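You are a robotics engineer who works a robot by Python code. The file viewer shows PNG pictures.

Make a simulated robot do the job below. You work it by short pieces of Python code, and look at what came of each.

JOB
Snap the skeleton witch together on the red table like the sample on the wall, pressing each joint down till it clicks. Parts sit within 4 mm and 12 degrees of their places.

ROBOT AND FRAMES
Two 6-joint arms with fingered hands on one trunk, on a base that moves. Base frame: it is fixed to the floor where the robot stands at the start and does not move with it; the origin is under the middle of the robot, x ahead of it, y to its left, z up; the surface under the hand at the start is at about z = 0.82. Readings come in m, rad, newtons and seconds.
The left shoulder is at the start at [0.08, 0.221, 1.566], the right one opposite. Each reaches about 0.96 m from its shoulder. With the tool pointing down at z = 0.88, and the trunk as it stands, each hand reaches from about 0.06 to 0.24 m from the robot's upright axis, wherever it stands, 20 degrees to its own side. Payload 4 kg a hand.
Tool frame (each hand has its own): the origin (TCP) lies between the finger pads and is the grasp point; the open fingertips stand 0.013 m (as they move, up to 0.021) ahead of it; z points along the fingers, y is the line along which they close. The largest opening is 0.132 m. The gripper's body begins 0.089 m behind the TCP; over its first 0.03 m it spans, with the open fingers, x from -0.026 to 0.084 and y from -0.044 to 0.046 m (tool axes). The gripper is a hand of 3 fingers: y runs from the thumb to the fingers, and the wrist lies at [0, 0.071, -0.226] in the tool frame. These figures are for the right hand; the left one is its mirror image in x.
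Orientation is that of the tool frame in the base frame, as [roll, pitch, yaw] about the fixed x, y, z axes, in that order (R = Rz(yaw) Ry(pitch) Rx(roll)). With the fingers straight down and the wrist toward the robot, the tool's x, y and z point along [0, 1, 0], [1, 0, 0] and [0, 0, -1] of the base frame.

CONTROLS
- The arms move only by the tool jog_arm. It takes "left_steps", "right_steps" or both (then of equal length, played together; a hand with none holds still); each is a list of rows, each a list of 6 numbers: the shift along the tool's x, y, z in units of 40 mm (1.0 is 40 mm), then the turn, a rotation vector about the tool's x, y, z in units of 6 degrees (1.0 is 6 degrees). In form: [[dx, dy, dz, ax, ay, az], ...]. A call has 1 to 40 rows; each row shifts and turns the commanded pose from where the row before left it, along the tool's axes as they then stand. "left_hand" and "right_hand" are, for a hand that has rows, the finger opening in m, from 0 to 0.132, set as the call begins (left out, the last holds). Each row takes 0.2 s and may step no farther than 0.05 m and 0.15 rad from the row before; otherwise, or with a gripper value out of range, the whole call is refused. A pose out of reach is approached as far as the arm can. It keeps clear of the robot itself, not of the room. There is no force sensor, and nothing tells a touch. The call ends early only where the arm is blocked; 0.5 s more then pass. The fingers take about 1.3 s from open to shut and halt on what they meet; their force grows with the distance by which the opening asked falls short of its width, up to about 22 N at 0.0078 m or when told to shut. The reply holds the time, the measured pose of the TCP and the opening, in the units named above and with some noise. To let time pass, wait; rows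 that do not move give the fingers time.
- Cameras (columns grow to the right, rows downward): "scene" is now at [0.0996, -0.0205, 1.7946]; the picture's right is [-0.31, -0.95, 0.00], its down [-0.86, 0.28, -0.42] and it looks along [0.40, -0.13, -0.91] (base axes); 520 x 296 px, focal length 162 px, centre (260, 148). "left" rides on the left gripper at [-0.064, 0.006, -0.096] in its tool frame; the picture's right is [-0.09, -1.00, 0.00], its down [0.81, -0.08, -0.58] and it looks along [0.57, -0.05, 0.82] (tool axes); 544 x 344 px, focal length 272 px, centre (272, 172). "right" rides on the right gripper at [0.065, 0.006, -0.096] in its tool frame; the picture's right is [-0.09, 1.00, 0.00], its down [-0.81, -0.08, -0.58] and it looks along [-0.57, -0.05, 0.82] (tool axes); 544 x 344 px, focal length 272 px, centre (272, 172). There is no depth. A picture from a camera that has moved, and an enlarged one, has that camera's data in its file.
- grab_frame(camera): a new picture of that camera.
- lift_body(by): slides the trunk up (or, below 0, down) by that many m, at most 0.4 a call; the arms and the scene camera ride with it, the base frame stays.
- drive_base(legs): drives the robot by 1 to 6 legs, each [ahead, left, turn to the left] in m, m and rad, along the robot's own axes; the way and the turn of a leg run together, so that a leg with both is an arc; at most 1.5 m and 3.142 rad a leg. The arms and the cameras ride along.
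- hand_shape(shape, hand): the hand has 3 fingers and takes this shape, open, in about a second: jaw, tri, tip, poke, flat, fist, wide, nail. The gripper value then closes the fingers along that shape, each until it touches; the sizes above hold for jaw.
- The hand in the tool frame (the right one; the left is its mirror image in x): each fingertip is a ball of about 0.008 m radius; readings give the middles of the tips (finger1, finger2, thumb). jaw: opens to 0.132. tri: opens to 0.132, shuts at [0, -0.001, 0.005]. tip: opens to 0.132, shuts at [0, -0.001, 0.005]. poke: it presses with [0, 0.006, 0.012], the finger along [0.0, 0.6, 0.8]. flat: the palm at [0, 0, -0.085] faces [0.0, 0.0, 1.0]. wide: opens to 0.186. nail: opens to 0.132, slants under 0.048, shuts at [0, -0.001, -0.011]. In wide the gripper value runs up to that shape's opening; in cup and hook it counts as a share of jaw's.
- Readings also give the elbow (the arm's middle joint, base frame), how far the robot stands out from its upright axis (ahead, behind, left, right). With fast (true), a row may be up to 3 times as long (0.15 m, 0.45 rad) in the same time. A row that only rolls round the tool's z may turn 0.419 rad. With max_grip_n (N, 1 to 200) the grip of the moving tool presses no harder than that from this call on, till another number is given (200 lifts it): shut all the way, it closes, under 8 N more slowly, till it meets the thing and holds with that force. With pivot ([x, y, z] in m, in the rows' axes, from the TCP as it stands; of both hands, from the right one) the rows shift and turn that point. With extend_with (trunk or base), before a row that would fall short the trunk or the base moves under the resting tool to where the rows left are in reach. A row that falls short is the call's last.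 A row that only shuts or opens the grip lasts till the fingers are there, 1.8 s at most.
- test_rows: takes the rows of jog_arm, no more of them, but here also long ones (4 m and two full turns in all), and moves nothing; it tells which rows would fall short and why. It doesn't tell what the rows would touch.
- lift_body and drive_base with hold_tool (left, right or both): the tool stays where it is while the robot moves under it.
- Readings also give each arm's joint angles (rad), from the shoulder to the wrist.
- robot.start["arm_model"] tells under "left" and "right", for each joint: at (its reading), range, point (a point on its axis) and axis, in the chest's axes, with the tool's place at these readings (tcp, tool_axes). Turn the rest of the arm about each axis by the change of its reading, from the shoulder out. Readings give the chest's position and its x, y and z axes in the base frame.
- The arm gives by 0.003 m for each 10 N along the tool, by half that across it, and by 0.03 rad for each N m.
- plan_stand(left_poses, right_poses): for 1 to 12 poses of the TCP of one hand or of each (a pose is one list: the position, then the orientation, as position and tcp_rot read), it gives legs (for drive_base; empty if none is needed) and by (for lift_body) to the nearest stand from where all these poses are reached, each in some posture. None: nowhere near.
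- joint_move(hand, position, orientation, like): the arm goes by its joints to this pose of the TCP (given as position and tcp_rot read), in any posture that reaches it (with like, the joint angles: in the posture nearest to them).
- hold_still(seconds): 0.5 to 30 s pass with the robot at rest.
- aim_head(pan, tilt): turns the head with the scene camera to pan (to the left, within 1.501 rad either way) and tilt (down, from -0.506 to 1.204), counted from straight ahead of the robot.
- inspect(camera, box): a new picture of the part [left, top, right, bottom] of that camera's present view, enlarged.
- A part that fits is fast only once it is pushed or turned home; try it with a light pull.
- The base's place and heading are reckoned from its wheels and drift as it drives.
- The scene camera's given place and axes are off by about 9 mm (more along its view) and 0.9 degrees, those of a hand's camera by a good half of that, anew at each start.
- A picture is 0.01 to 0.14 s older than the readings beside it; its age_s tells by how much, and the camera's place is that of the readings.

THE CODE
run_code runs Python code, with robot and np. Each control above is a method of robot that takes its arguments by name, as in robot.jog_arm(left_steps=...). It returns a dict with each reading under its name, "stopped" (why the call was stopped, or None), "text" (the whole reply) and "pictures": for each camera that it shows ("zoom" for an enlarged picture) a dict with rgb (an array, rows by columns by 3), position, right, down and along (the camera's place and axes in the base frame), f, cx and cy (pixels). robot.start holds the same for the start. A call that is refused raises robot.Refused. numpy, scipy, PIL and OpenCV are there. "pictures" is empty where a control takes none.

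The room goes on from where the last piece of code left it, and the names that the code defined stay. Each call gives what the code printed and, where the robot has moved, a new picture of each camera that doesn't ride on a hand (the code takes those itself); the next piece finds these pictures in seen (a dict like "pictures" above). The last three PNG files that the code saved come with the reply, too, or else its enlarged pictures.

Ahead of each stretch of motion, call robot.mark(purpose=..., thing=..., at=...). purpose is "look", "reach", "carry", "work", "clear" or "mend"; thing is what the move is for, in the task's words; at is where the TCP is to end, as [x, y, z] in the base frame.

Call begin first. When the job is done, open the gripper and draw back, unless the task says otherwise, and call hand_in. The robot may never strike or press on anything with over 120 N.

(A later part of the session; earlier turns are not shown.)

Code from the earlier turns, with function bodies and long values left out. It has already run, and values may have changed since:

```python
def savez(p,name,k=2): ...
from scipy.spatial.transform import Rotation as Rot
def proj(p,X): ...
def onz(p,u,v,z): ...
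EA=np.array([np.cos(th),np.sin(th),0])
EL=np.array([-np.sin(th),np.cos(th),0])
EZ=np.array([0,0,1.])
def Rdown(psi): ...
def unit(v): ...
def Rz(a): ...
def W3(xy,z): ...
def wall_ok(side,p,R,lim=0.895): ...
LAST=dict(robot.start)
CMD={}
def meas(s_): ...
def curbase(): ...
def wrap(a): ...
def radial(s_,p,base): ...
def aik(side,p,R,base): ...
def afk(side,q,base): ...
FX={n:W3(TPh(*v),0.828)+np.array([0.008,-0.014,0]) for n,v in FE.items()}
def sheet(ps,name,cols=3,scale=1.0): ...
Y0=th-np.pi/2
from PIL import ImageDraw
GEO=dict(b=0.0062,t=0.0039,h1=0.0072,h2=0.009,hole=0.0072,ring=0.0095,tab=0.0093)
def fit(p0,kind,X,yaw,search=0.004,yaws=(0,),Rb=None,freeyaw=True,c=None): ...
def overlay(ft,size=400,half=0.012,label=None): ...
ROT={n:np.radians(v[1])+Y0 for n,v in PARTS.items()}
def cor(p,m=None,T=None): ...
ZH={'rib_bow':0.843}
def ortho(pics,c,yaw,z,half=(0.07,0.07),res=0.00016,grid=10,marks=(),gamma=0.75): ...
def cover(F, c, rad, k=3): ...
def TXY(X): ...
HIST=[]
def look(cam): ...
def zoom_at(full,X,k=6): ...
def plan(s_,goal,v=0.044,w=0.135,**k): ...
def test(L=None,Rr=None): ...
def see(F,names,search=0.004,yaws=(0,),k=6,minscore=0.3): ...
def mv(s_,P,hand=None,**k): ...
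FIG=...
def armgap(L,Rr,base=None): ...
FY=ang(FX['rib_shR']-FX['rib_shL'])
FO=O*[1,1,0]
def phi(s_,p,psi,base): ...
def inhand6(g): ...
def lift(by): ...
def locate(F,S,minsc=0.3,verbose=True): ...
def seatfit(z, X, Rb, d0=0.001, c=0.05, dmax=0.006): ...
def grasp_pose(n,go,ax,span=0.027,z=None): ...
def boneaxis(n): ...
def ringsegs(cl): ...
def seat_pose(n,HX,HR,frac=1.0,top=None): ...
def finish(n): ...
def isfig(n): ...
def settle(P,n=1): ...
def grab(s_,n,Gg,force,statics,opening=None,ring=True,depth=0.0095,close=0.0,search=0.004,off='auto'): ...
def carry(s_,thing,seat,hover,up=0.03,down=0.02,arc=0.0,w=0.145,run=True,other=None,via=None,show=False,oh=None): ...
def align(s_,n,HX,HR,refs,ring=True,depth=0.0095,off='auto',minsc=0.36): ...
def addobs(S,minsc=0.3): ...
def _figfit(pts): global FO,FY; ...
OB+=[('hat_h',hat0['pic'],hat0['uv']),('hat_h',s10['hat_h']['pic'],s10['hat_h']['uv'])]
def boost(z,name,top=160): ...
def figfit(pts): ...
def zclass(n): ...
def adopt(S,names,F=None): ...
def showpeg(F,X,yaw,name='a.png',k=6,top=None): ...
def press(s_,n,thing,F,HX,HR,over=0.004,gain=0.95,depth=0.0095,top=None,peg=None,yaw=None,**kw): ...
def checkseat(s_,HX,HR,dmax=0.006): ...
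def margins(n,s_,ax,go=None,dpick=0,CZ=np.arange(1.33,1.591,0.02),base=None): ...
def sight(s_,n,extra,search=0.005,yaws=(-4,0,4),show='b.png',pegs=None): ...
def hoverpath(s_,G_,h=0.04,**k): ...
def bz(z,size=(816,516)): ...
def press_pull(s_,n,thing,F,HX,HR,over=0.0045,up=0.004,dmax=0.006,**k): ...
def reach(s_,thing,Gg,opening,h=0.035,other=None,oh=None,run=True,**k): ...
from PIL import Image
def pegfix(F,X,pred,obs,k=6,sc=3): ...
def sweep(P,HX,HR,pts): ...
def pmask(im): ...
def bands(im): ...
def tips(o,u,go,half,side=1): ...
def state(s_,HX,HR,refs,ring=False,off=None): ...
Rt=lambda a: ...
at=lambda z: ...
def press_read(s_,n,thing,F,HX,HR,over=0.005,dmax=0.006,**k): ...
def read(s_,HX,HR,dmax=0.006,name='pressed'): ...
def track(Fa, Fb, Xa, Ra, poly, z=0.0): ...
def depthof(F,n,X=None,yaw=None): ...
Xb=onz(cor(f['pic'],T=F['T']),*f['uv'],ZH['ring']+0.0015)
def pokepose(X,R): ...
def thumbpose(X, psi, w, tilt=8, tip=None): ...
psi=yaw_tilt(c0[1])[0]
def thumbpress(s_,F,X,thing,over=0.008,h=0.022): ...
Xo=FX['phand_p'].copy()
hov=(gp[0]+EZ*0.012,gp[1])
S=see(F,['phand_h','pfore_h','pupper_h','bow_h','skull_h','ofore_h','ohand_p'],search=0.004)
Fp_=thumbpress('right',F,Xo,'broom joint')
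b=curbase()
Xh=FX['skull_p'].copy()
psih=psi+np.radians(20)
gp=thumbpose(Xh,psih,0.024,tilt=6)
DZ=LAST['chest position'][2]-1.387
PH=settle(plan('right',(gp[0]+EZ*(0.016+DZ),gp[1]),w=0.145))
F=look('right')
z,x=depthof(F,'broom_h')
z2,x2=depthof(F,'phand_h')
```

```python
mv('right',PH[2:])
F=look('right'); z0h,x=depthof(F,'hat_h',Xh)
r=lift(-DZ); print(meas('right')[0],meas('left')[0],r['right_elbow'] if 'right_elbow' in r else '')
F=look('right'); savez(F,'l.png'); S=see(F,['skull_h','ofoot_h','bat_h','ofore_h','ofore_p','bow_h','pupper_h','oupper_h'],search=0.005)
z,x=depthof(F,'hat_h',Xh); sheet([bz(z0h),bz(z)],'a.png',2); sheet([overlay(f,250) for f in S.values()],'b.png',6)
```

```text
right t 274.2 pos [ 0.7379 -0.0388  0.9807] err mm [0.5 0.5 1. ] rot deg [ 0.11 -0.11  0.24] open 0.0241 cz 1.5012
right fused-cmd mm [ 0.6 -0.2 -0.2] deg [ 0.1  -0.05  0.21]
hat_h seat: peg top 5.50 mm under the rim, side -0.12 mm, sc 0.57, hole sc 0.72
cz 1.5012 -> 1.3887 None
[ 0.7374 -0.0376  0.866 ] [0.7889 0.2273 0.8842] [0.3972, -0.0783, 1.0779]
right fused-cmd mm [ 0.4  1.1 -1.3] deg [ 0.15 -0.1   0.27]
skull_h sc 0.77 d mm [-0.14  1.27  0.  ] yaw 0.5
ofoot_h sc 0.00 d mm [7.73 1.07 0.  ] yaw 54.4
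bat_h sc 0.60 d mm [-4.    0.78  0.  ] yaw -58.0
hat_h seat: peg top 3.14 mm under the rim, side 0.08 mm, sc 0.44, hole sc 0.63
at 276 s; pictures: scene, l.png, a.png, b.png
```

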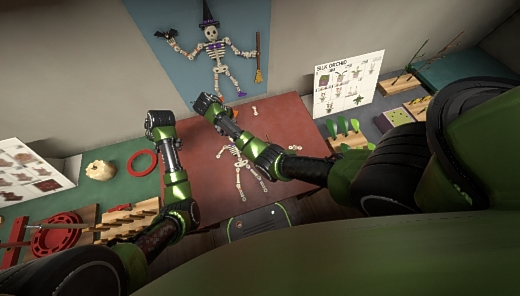

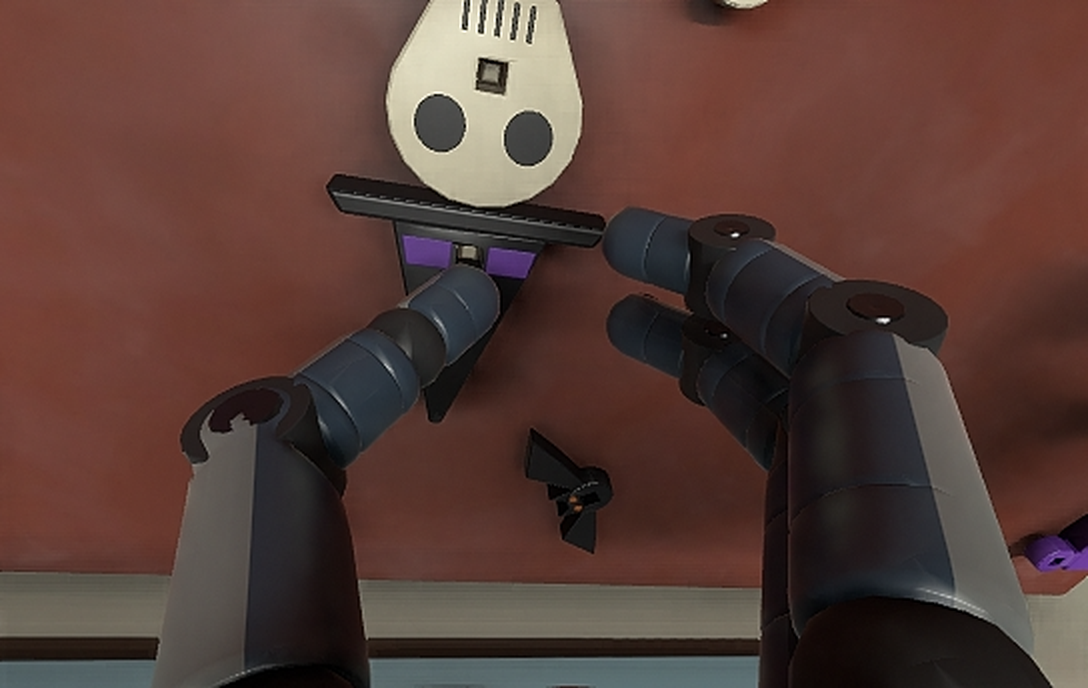

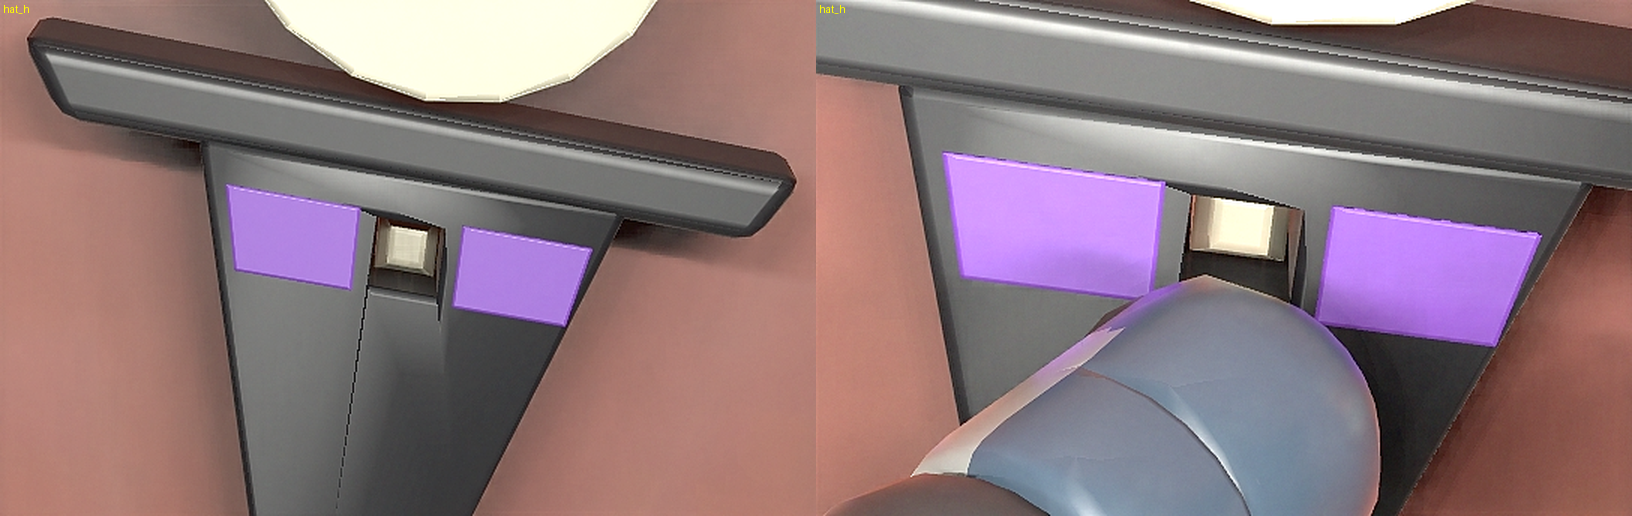

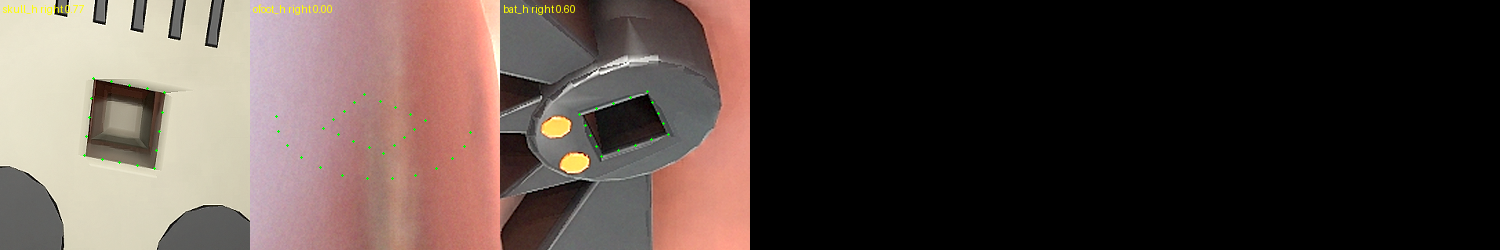

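```python
zs_=zoom_at(F,FX['skull_h']); zs_['name']='skull'; seatfit(zs_,S['skull_h']['X'],Rz(FY),dmax=0.010)
locate(F,{'skull_h':S['skull_h']}); Fh0=F; zb=z
p,R=F['T']; gap=(p+R@np.array(LAST['right_fingertips'][2]))[2]-0.008-Xh[2]
Fp_=thumbpress('right',F,Xh,'hat joint',over=0.008,h=gap+0.004)
F=look('right'); z,x=depthof(F,'hat_h',Xh); zs2=zoom_at(F,FX['skull_h'])
sheet([bz(zb),bz(z),dict(rgb=np.array(Image.fromarray(Fp_['rgb']).resize((816,516),Image.LANCZOS))),bz(zs_)],'a.png',2)
```

```text
seat: peg top 2.21 mm under the rim, side 0.28 mm, sc 0.48, hole sc 0.88
locate: corr mm [ 0.13 -1.26  0.  ] mrad [-0.02 -0.    0.03] res {'skull_h': np.float64(0.1)} vs cmd [ 0.48 -0.15 -1.29]
shift [-1.1  2.6 -0. ] gap 15.0
right t 277.9 pos [ 0.7369 -0.0375  0.8528] err mm [ 0.5 -0.8  8.6] rot deg [-0.75 -0.3   0.01] open 0.0248 cz 1.3875
[[0.0125, 0.0202, 0.0054], [-0.0119, 0.0195, 0.006], [-0.0009, -0.0188, 0.0028]]
right fused-cmd mm [ 0.3 -1.3  7.8] deg [-0.77 -0.26  0.02]
right t 279.0 pos [ 0.7365 -0.0363  0.8701] err mm [ 0.1  0.4 -1.1] rot deg [ 0.05 -0.11  0.24] open 0.0247 cz 1.3878
right fused-cmd mm [ 0.2  0.2 -2.1] deg [ 0.07 -0.06  0.24]
hat_h seat: peg top 3.00 mm under the rim, side 0.04 mm, sc 0.47, hole sc 0.56
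at 279 s; pictures: scene, a.png
```

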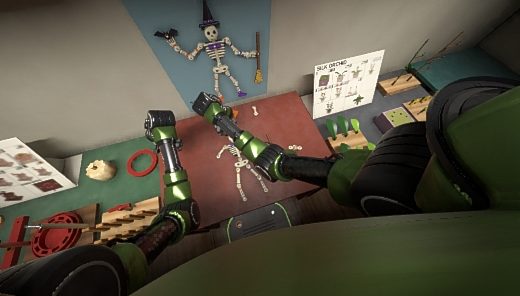

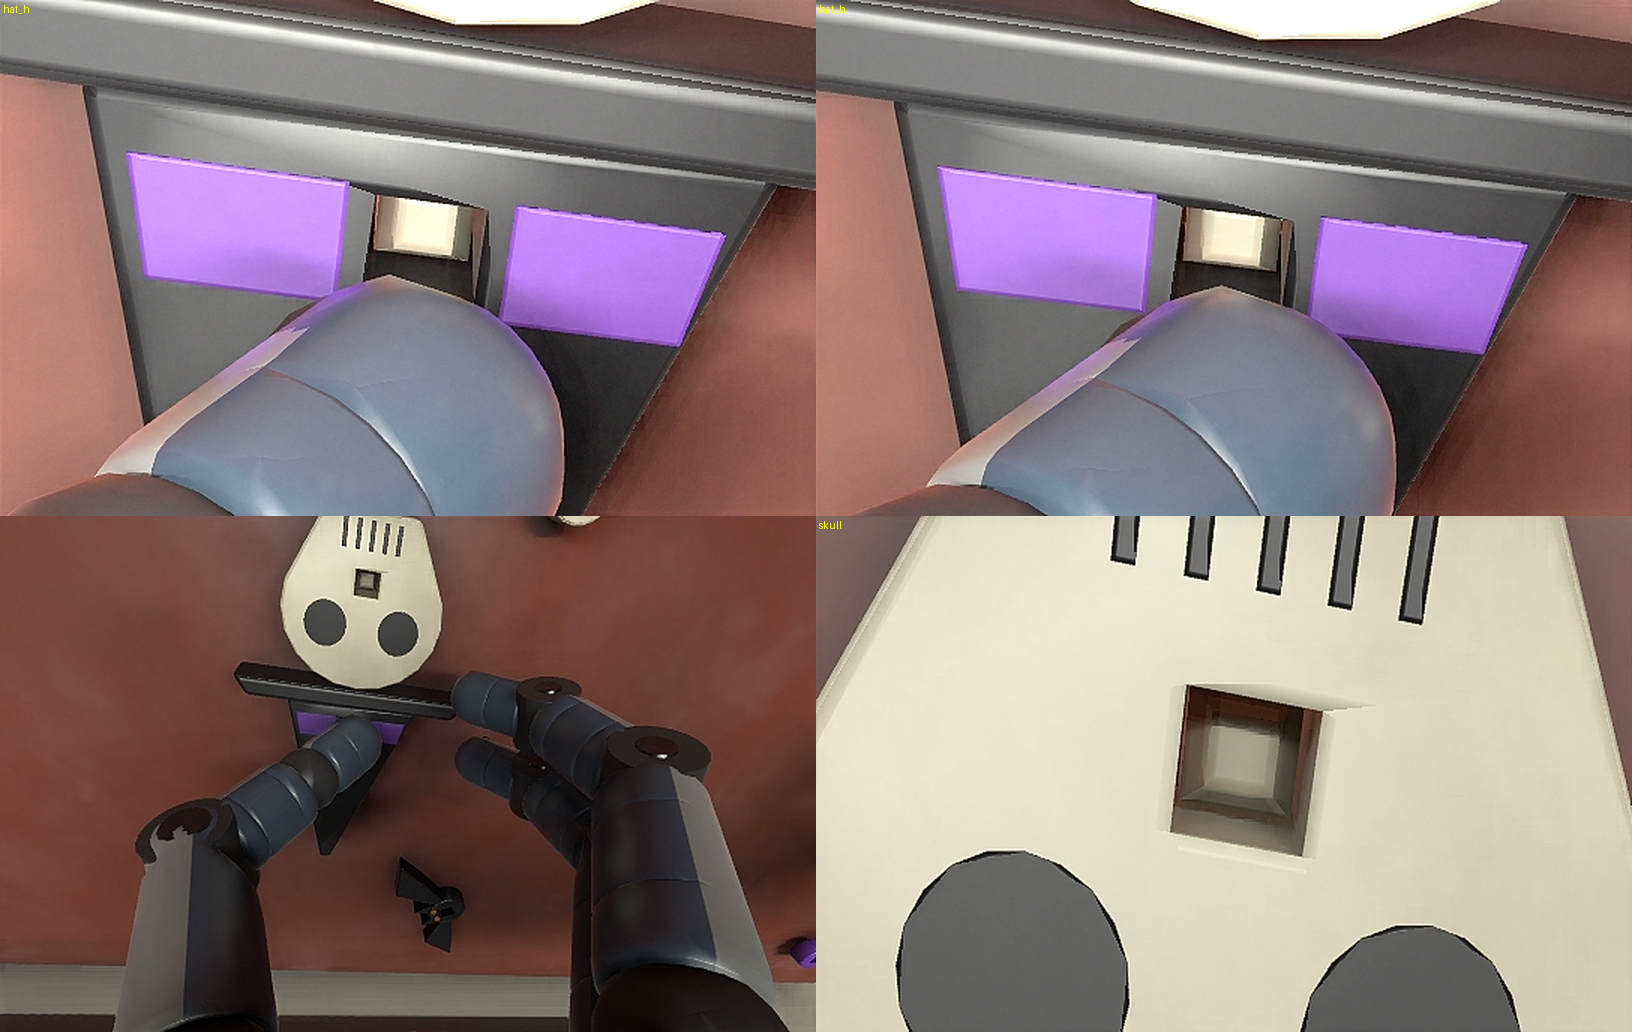

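```python
def seatview(F,X,depth,yaw=None,name=''):
    z=zoom_at(F,X); Rb=Rz(FY if yaw is None else yaw); f=fit(z,'h',X,0.0,search=0.003,yaws=(-2,0,2),Rb=Rb,c=0.05); q=cor(z); Rr=Rb@Rz(f['yaw']); u,v=proj(q,f['X']); s=int(f['ppm']*0.0055); k=700/(2*s)
    acc=np.mean([z['rgb'].astype(float)]+[zoom_at(F,X)['rgb'].astype(float) for i in range(2)],0)
    u0,v0=int(u)-s,int(v)-s; im=Image.fromarray(acc.astype(np.uint8)).crop((u0,v0,u0+2*s,v0+2*s)); a=np.array(im).astype(float)
    im=Image.fromarray(np.clip(255*(a/np.percentile(a[s//2:-s//2,s//2:-s//2],90))**0.7,0,255).astype(np.uint8)).resize((700,700),Image.BICUBIC); d=ImageDraw.Draw(im)
    o=np.array([[-1,1],[1,1],[1,-1],[-1,-1]])/2.
    for w,zz,col in ((GEO['hole'],0,(0,255,0)),(GEO['t'],-depth,(255,0,0)),(GEO['b'],-depth+GEO['h1']-GEO['h2'],(0,160,255))):
        for c_ in o:
            a_,b_=(proj(q,f['X']+Rr@np.r_[c_*w,zz])-[u0,v0])*k; d.ellipse([a_-3,b_-3,a_+3,b_+3],fill=col)
    d.text((4,4),name,fill=(255,255,0)); return dict(rgb=np.array(im))
sheet([seatview(F,FX['skull_h'],0.0062,name='skull')],'a.png',1)
print([ (o[0] if isinstance(o,tuple) else o) for o in list(OB)[:1]], type(OB), len(OB))
```

```text
['rib_neck'] <class 'list'> 239
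at 279 s; pictures: a.png
```

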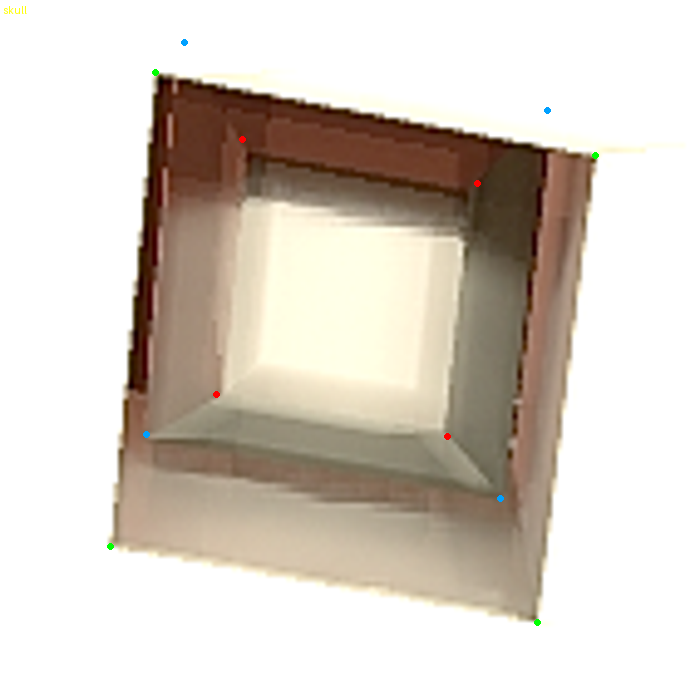

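```python
FL=look('left'); savez(FL,'l.png'); F=look('right'); savez(F,'r.png')
sc=robot.grab_frame(camera='scene')['pictures']['scene']; print(sc['position'])
zs=robot.inspect(camera='scene',box=[150,50,280,124])['pictures']['zoom']; Image.fromarray(zs['rgb']).resize((1560,888),Image.BICUBIC).save('a.png')
```

```text
left fused-cmd mm [-0.8  0.8 -3.7] deg [-0.17  0.21  0.21]
right fused-cmd mm [ 0.2  0.2 -2.1] deg [ 0.07 -0.06  0.24]
[0.2645 0.0641 1.6169]
at 279 s; pictures: l.png, r.png, a.png
```

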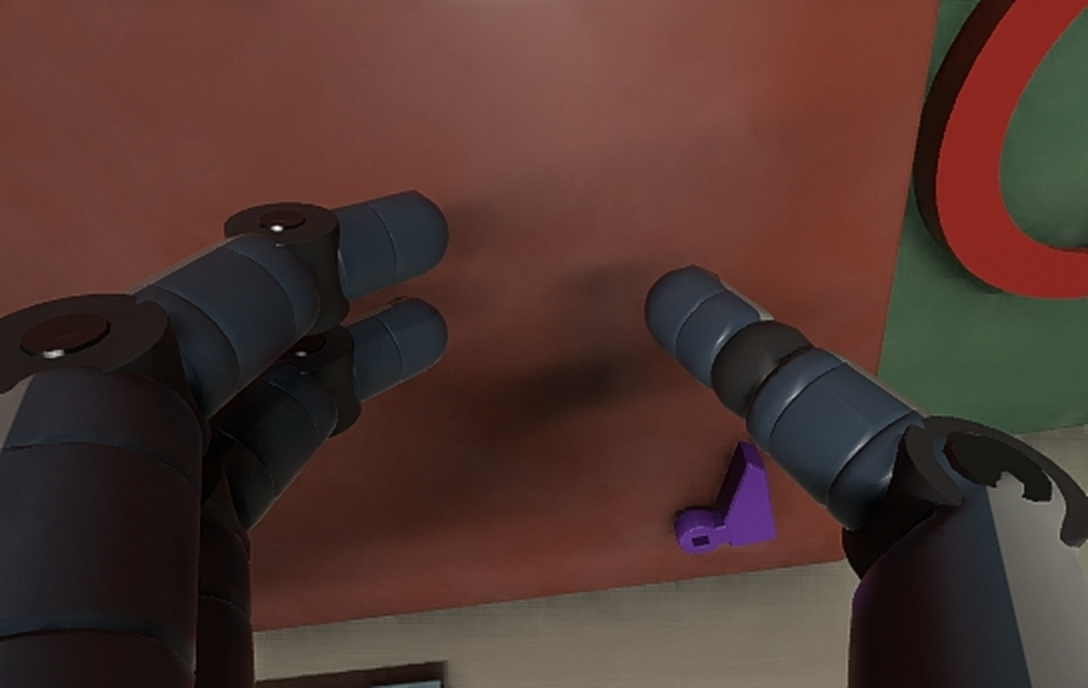

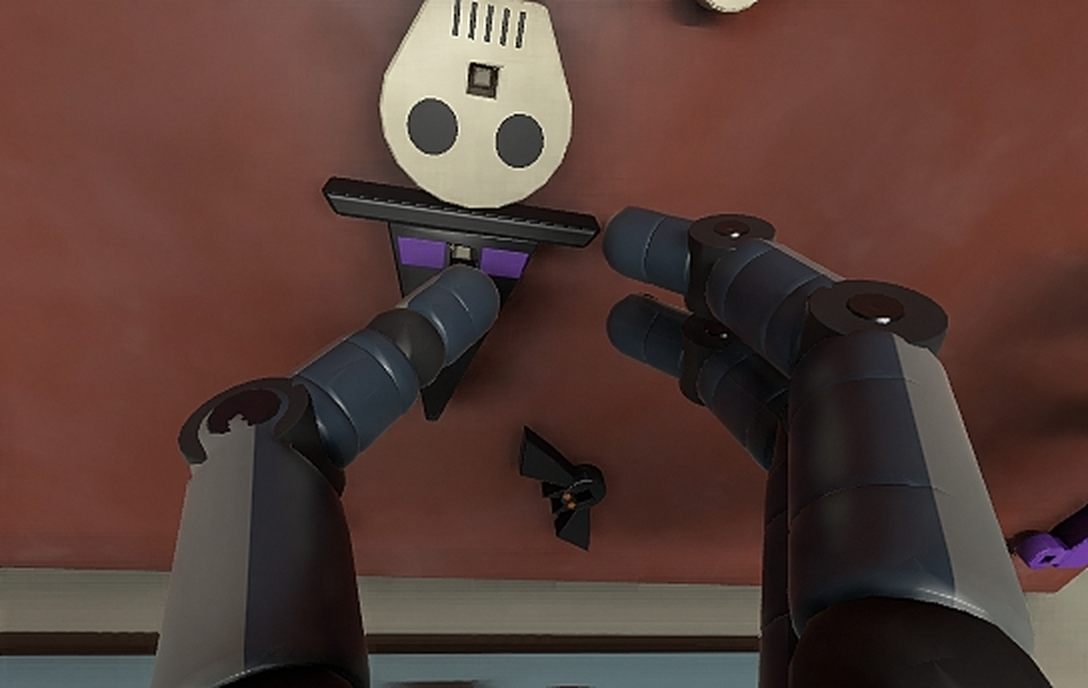

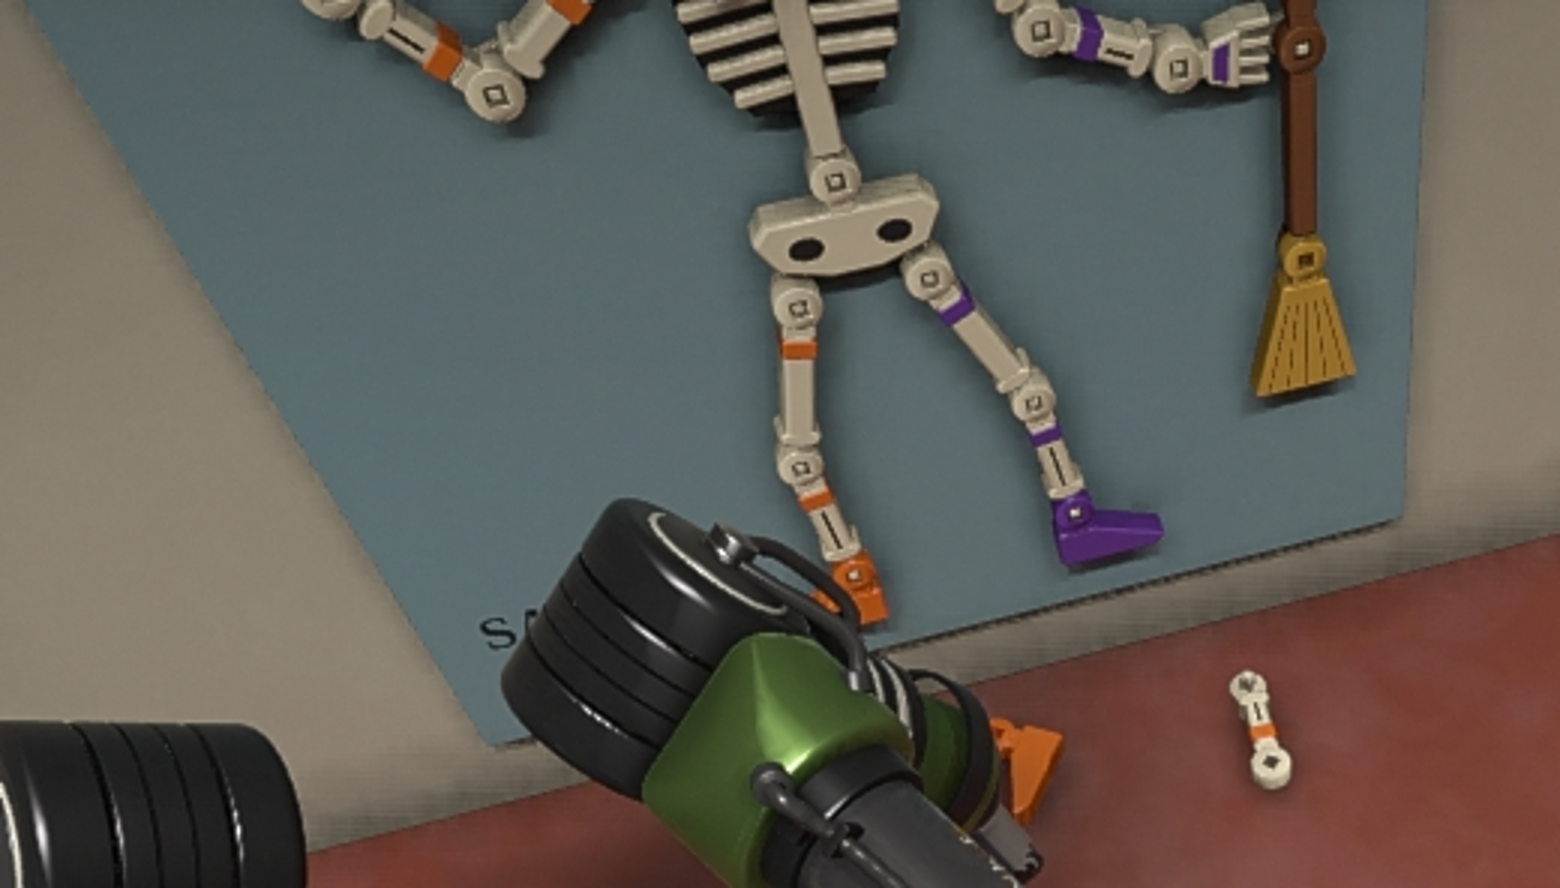

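```python
Told=[h for h in HIST if h[0]=='left' and h[3][0][2]>0.99][-1][3]; print(Told[0],FL['T'][0])
def ray(q,u,v): return np.array(q['position']),unit(np.array(q['along'])+np.array(q['right'])*(u-q['cx'])/q['f']+np.array(q['down'])*(v-q['cy'])/q['f'])
def tri(rs):
    A=sum(np.eye(3)-np.outer(d,d) for o,d in rs); b=sum((np.eye(3)-np.outer(d,d))@o for o,d in rs); X=np.linalg.solve(A,b); return X,[np.linalg.norm(np.cross(X-o,d))*1e3 for o,d in rs]
r1=ray(cor(FL,T=Told),467/2,493/2); r2=ray(cor(FL),441/2,682/2); X,e=tri([r1,r2]); print('corner',TXY(X),X[2],e)
r3=ray(zs,493/3,745/3); X3,e=tri([r1,r2,r3]); print('with scene',TXY(X3),X3[2],e)
for (u,v) in ((260,632),(835,561)): print('table edge',TXY(onz(cor(FL),u/2,v/2,0.821)))
for (u,v) in ((5,568),(750,584)): print('table edge',TXY(onz(cor(F),u/2,v/2,0.821)))
px={'pelvis_h':(834,181),'othigh_h':(798,308),'pthigh_h':(928,277),'othigh_p':(800,467),'pthigh_p':(1034,403),'oshin_p':(853,575),'pshin_p':(1074,512),'pupper_p':(1041,29),'pfore_p':(1178,68),'phand_p':(1301,48),'broom_p':(1305,259),'oupper_p':(496,95)}
for Yp in (0.89,0.90,0.91,0.92):
    P_={}
    for n,(u,v) in px.items():
        o,d=ray(zs,u/3,v/3); t=(Yp-o@EA)/(d@EA); W=o+t*d; P_[n]=np.array([TXY(W)[0],W[2]])
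    A=np.array([P_[n] for n in px])*1e3; B=np.array([FIG[n] for n in px],float); sc_=np.sqrt(((A-A.mean(0))**2).sum()/((B-B.mean(0))**2).sum()); print(Yp,'scale %.4f'%sc_,{n:np.round(P_[n],3).tolist() for n in ('pelvis_h','oshin_p','pshin_p','broom_p','phand_p')})
zl=zoom_at(FL,X,6); sheet([bz(zl)],'a.png',1)
```

```text
[0.78928167 0.22879211 0.99959641] [0.78842773 0.22874604 0.88379018]
corner [-0.32725372  0.91553838] 0.850593631590364 [np.float64(0.07225829371289003), np.float64(0.0722582937129067)]
with scene [-0.32657957  0.91813345] 0.8497234041087688 [np.float64(1.0459621439679463), np.float64(0.5133305821338517), np.float64(1.437627887633374)]
table edge [-0.22254643  0.90208131]
table edge [-0.52424636  0.90355834]
table edge [0.02947117 0.90188264]
table edge [-0.31484735  0.90289701]
0.89 scale 1.0041 {'pelvis_h': [-0.102, 1.126], 'oshin_p': [-0.137, 0.933], 'pshin_p': [-0.033, 0.937], 'broom_p': [0.079, 1.045], 'phand_p': [0.078, 1.138]}
0.9 scale 1.0195 {'pelvis_h': [-0.101, 1.118], 'oshin_p': [-0.137, 0.922], 'pshin_p': [-0.031, 0.927], 'broom_p': [0.082, 1.036], 'phand_p': [0.081, 1.13]}
0.91 scale 1.0349 {'pelvis_h': [-0.101, 1.111], 'oshin_p': [-0.138, 0.912], 'pshin_p': [-0.03, 0.917], 'broom_p': [0.086, 1.027], 'phand_p': [0.085, 1.123]}
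0.92 scale 1.0503 {'pelvis_h': [-0.1, 1.103], 'oshin_p': [-0.138, 0.901], 'pshin_p': [-0.028, 0.906], 'broom_p': [0.089, 1.018], 'phand_p': [0.088, 1.115]}
at 279 s; pictures: a.png
```

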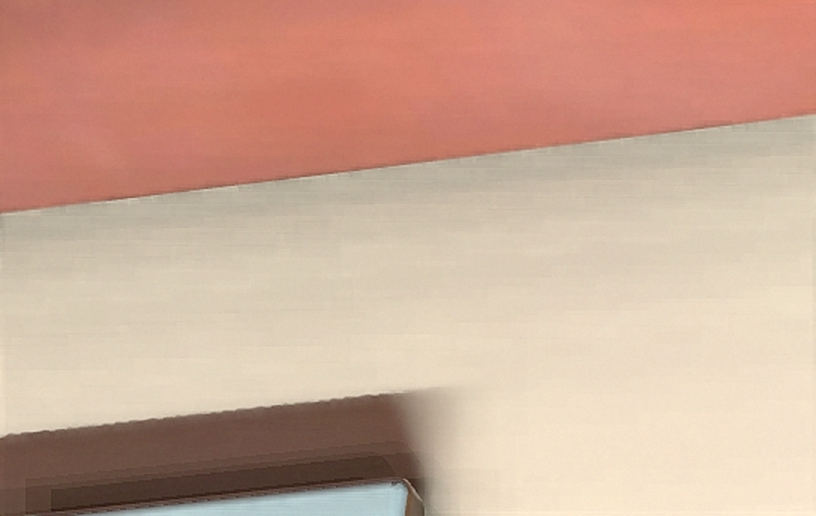

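```python
def leaned(G,deg,axis=None):
    # tips the tool's top toward the robot (away from the wall)
    return G[0],Rot.from_rotvec((EL if axis is None else axis)*-np.radians(deg)).as_matrix()@G[1]
CMD['right']=F['T']
u6,a6=boneaxis('ofore'); print(a6,np.degrees(wrap(ROT['ofore']-Y0)))
Go=leaned(grasp_pose('ofore',u6*21.5,a6+180),2.5); print('wall',wall_ok('right',*grasp_pose('ofore',u6*21.5,a6+180),0.9),wall_ok('right',*Go,0.9),aik('right',*Go,curbase())[1])
r=reach('right','orange forearm',Go,0.028,h=0.035,arc=0.008)
FR,SR=sight('right','ofore',['ofoot_h','skull_h'],show='a.png'); savez(FR,'l.png')
```

```text
129.30103953879515 -45.161661633649636
wall 0.014080852204877758 0.02408220397602201 0.28784831402142164
right rows 7 min margin 0.18 max dq 0.08 zmin 0.870 wall 0.019 qend [-0.17  0.69  0.    0.92 -0.64 -1.73 -1.36]
gap 0.054 lean 0.0 max tilt 6
right t 281.6 pos [ 0.7829 -0.2435  0.8707] err mm [-1.8  2.1  0.5] rot deg [ 0.06  0.   -0.09] open 0.0287 cz 1.3886
right fused-cmd mm [-1.5  1.7  0.2] deg [ 0.04  0.04 -0.11]
ofore_h sc 0.62 d mm [-0.48  0.84  0.  ] yaw -45.0
ofore_p sc 0.41 d mm [1.49 0.43 0.  ] yaw -45.1
ofoot_h sc 0.60 d mm [-0.52  0.66  0.  ] yaw 53.7
locate: corr mm [ 0.4  -0.79  0.18] mrad [-0.04  0.02  0.2 ] res {'ofore_h': np.float64(0.3), 'ofoot_h': np.float64(0.2)} vs cmd [-1.14  0.9   0.34]
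squares yaw -45.03 offset by squares [-35.12  42.71] by sample [-35.4  43.2] angle diff 0.13
peg offset [-35.12  42.71  -1.14]
at 282 s; pictures: scene, a.png, l.png
```

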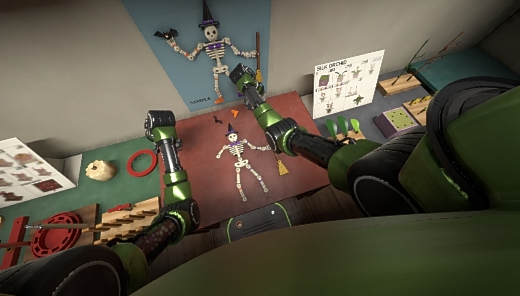

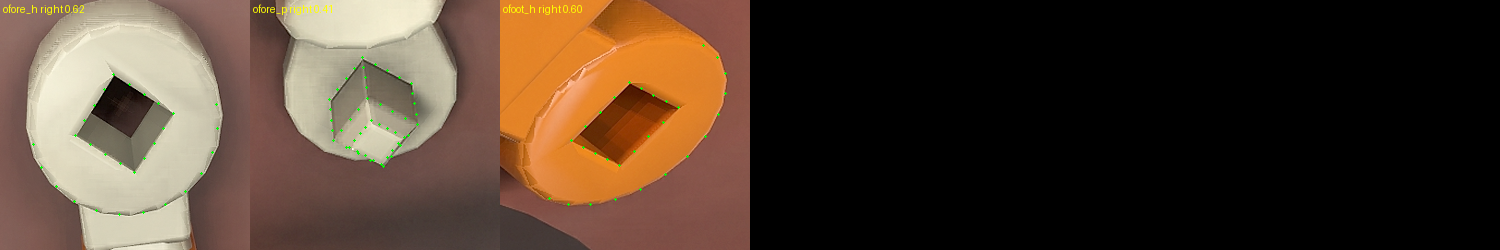

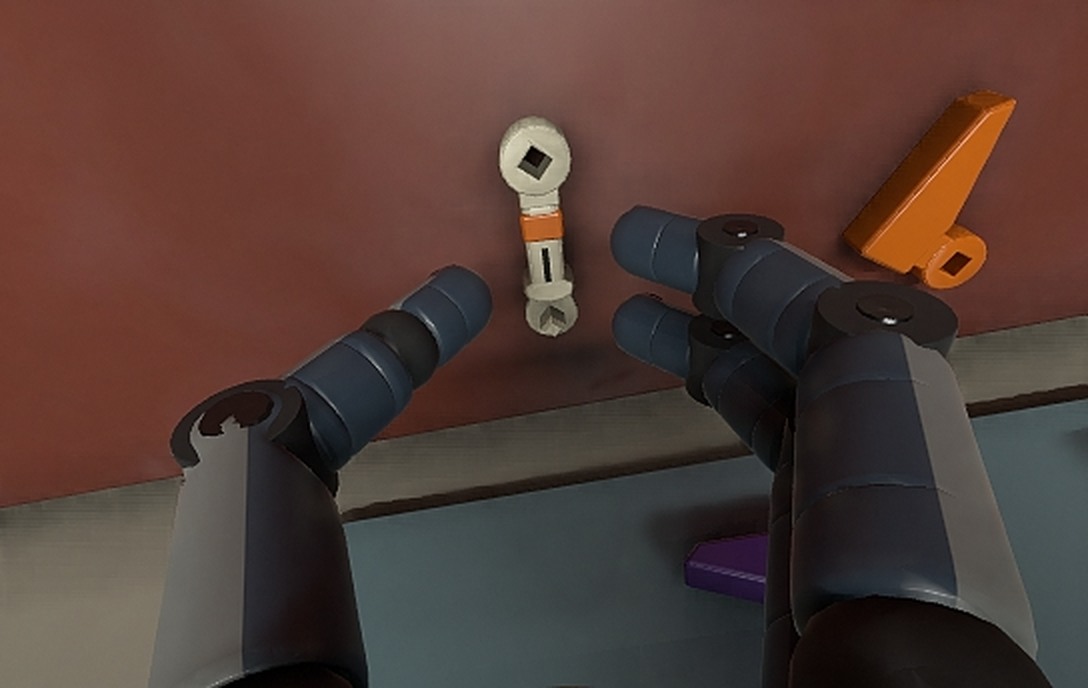

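```python
c=FX['ofoot_h']+Rz(ROT['ofoot'])@np.r_[-0.015,-0.015,0]
FOOT=ortho(cover(FR,c,0.045),FX['ofoot_h'],ROT['ofoot'],0.8333,(0.05,0.045),0.00012); sheet([FOOT],'b.png',1)
u6,a6=boneaxis('ofore'); Go=leaned(grasp_pose('ofore',u6*21.5,a6+180,z=0.8358),1.5)
robot.mark(purpose='reach',thing='orange forearm',at=[float(x) for x in Go[0]])
F,g=grab('right','ofore',Go,16,['ofoot_h'],opening=0.026)
HX,HR=inhand6(g)
seat=seat_pose('ofore',HX,HR,0.8); print([round(aik('right',seat[0]+EZ*dz,seat[1],curbase())[1],2) for dz in (0.015,0,-0.004)])
ph=FO+Rz(FY)@np.r_[np.array(FIG['ofore_p'])*1e-3+[-0.004,0.014],0]; ph[2]=0.84; Sh=(ph,Rdown(FY+np.radians(286)))
print('gap now',armgap([CMD['left']],[seat]),armgap([CMD['left']],[Sh]))
b=curbase()
for X_,Y_,z_,f_ in ((-0.46,0.80,0.88,-100),(-0.50,0.78,0.90,-110),(-0.55,0.70,0.92,-120),(-0.55,0.75,0.92,-130),(-0.5,0.72,0.92,-150)):
    pk=W3((X_,Y_),z_); Rk=Rdown(radial('left',pk,b)+np.pi/2+np.radians(f_)); print(X_,Y_,z_,f_,'m %.2f'%aik('left',pk,Rk,b)[1],'gap %.3f %.3f'%(armgap([(pk,Rk)],[seat]),armgap([(pk,Rk)],[Sh])),'wall %.3f'%wall_ok('left',pk,Rk,0.9))
```

```text
right t 282.7 pos [ 0.7858 -0.2471  0.8352] err mm [ 1.1 -1.6 -0.6] rot deg [-0.36  0.02  0.1 ] open 0.0273 cz 1.3886
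right t 284.1 pos [ 0.7856 -0.2472  0.835 ] err mm [ 0.9 -1.7 -0.8] rot deg [-0.41 -0.09  0.1 ] open 0.0092 cz 1.3886
[[0.0122, 0.0104, 0.0053], [-0.0124, 0.0113, 0.005], [-0.0001, -0.0128, 0.0032]]
right fused-cmd mm [ 0.5 -1.4 -1. ] deg [-0.37 -0.03  0.1 ]
ofoot_h sc 0.56 d mm [-1.09 -1.14  0.  ] yaw 53.6
locate: corr mm [0.51 0.77 0.45] mrad [ 0.08 -0.05 -0.  ] res {'ofoot_h': np.float64(0.1)} vs cmd [ 1.01 -0.67 -0.53]
TCP z 0.8353
sc 1.30 top(tool) [23.02 -0.78 -0.32] bottom(tool) [23.37 -1.42  9.16] lean toward tool x,y deg [-2.1  3.9] world z 0.8349 yaw -45.0
[np.float64(0.28), np.float64(0.31), np.float64(0.32)]
gap now -0.04407386977855601 -0.07748011615317259
-0.46 0.8 0.88 -100 m 0.37 gap -0.025 -0.065 wall 0.044
-0.5 0.78 0.9 -110 m 0.40 gap 0.001 -0.039 wall 0.071
-0.55 0.7 0.92 -120 m 0.36 gap 0.043 0.013 wall 0.154
-0.55 0.75 0.92 -130 m 0.51 gap 0.040 0.009 wall 0.105
-0.5 0.72 0.92 -150 m 0.41 gap 0.026 -0.002 wall 0.135
at 284 s; pictures: scene, b.png, l.png, a.png
```

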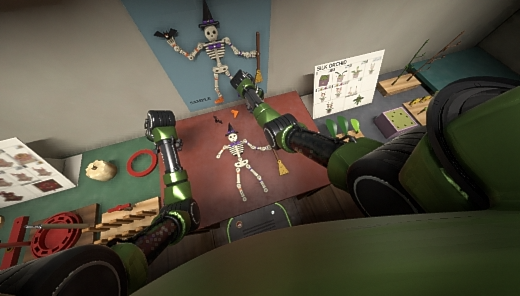

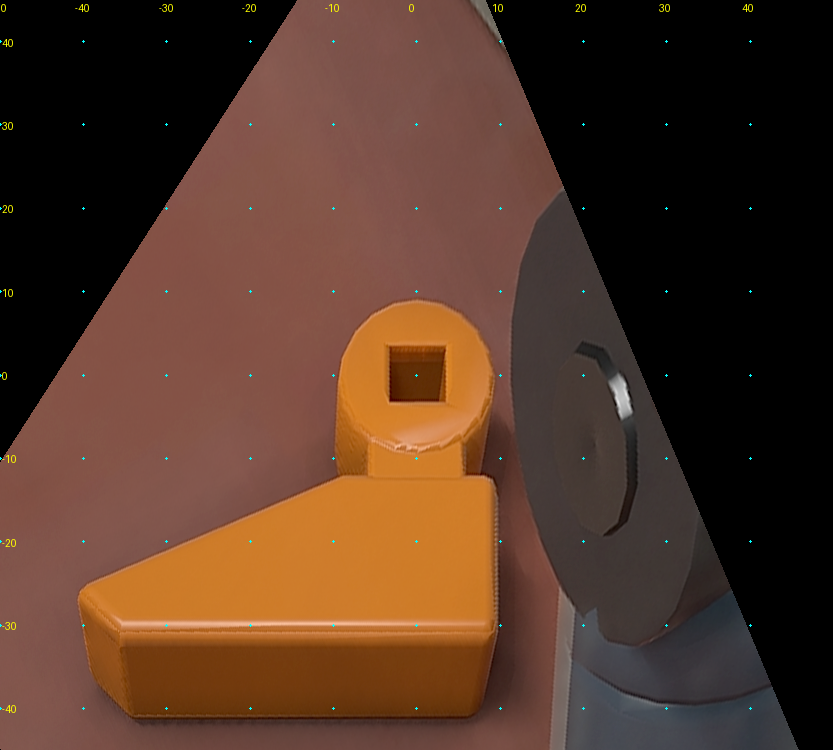

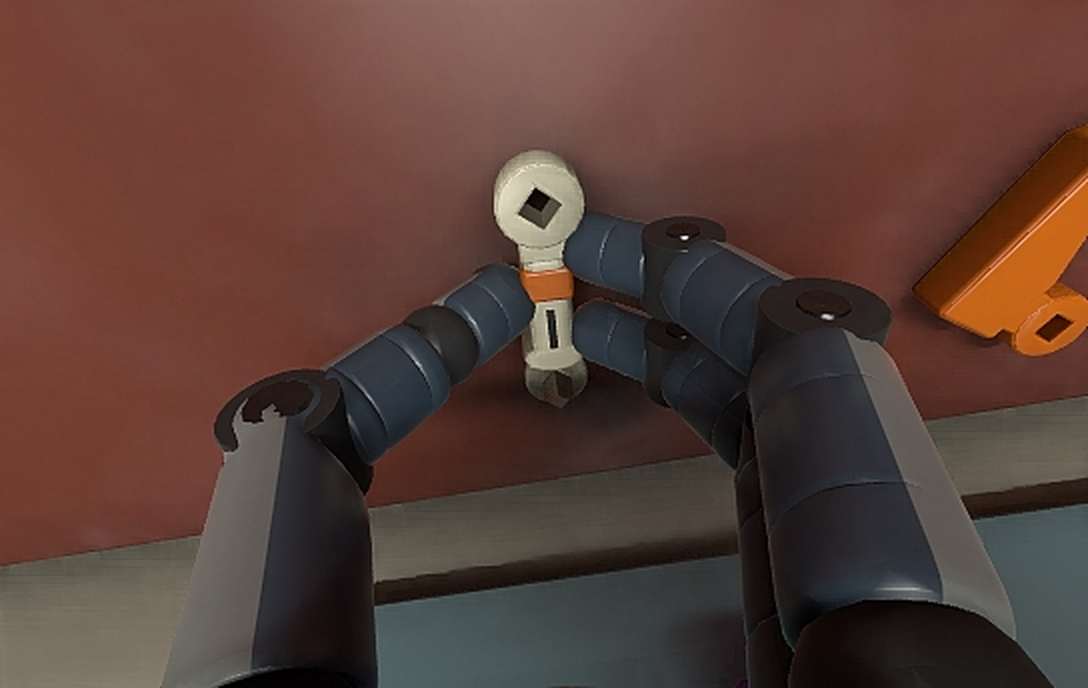

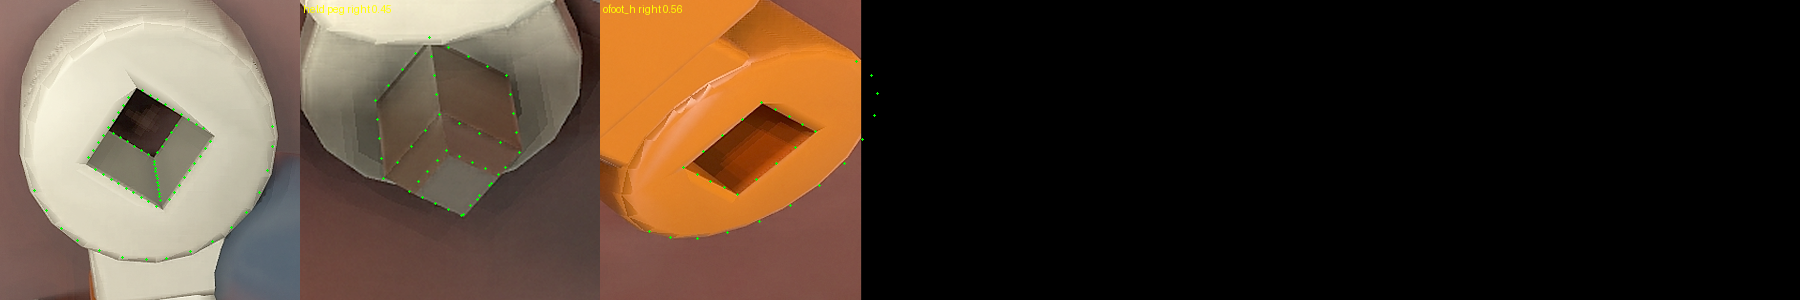

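```python
for X_,Y_,z_,f_ in ((-0.60,0.68,0.94,-125),(-0.63,0.66,0.95,-130),(-0.66,0.64,0.95,-130)):
    pk=W3((X_,Y_),z_); Rk=Rdown(radial('left',pk,b)+np.pi/2+np.radians(f_)); q,m=aik('left',pk,Rk,b); _,_,e,w=afk('left',q,b); print(X_,Y_,z_,f_,'m %.2f'%m,'gap %.3f %.3f'%(armgap([(pk,Rk)],[seat]),armgap([(pk,Rk)],[Sh])),'elbow',np.round(TXY(e),2),round(e[2],2),'wrist',np.round(TXY(w),2),round(w[2],2))
pk=W3((-0.62,0.67),0.945); Rk=Rdown(radial('left',pk,b)+np.pi/2+np.radians(-128))
PL=settle(plan('left',(pk,Rk),w=0.145,up=0.02)); print(np.round([np.r_[TXY(p),p[2]]*1e3 for p,R in PL]).astype(int).tolist())
P=carry('right','orange forearm',seat,(seat[0]+EZ*0.015,seat[1]),up=0.035,down=0.025,other=PL,run=False,show=True); print(test(PL,P))
zs=robot.inspect(camera='scene',box=[20,130,190,227])['pictures']['zoom']; Image.fromarray(zs['rgb']).resize((1560,888),Image.BICUBIC).save('a.png')
zb=robot.inspect(camera='scene',box=[180,95,267,144])['pictures']['zoom']; Image.fromarray(zb['rgb']).resize((1560,888),Image.BICUBIC).save('b.png')
```

```text
-0.6 0.68 0.94 -125 m 0.37 gap 0.079 0.059 elbow [-0.43  0.36] 1.04 wrist [-0.53  0.67] 1.17
-0.63 0.66 0.95 -130 m 0.38 gap 0.103 0.087 elbow [-0.43  0.36] 1.04 wrist [-0.56  0.65] 1.18
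-0.66 0.64 0.95 -130 m 0.38 gap 0.122 0.111 elbow [-0.44  0.35] 1.04 wrist [-0.59  0.63] 1.18
left rows 7 min margin 0.30 max dq 0.08 zmin 0.902 wall 0.151 qend [ 0.38  0.32  0.    1.73 -0.59 -1.63 -2.28]
[[-435, 699, 902], [-462, 695, 912], [-500, 689, 921], [-538, 683, 929], [-576, 677, 936], [-605, 672, 942], [-620, 670, 945], [-620, 670, 945]]
right rows 11 min margin 0.19 max dq 0.14 zmin 0.852 wall 0.017 qend [-0.78  0.38  0.    1.37 -0.66 -1.73 -1.61]
rows 15 gap 0.091 max tilt 4
[[28, 822, 840], [28, 822, 848], [25, 820, 863], [2, 804, 873], [-30, 782, 877], [-63, 760, 878], [-96, 738, 878], [-128, 716, 878], [-161, 694, 877], [-193, 671, 875], [-226, 649, 871], [-250, 633, 865], [-255, 629, 852], [-255, 629, 849], [-255, 629, 849]]
True
at 284 s; pictures: scene, a.png, b.png
```

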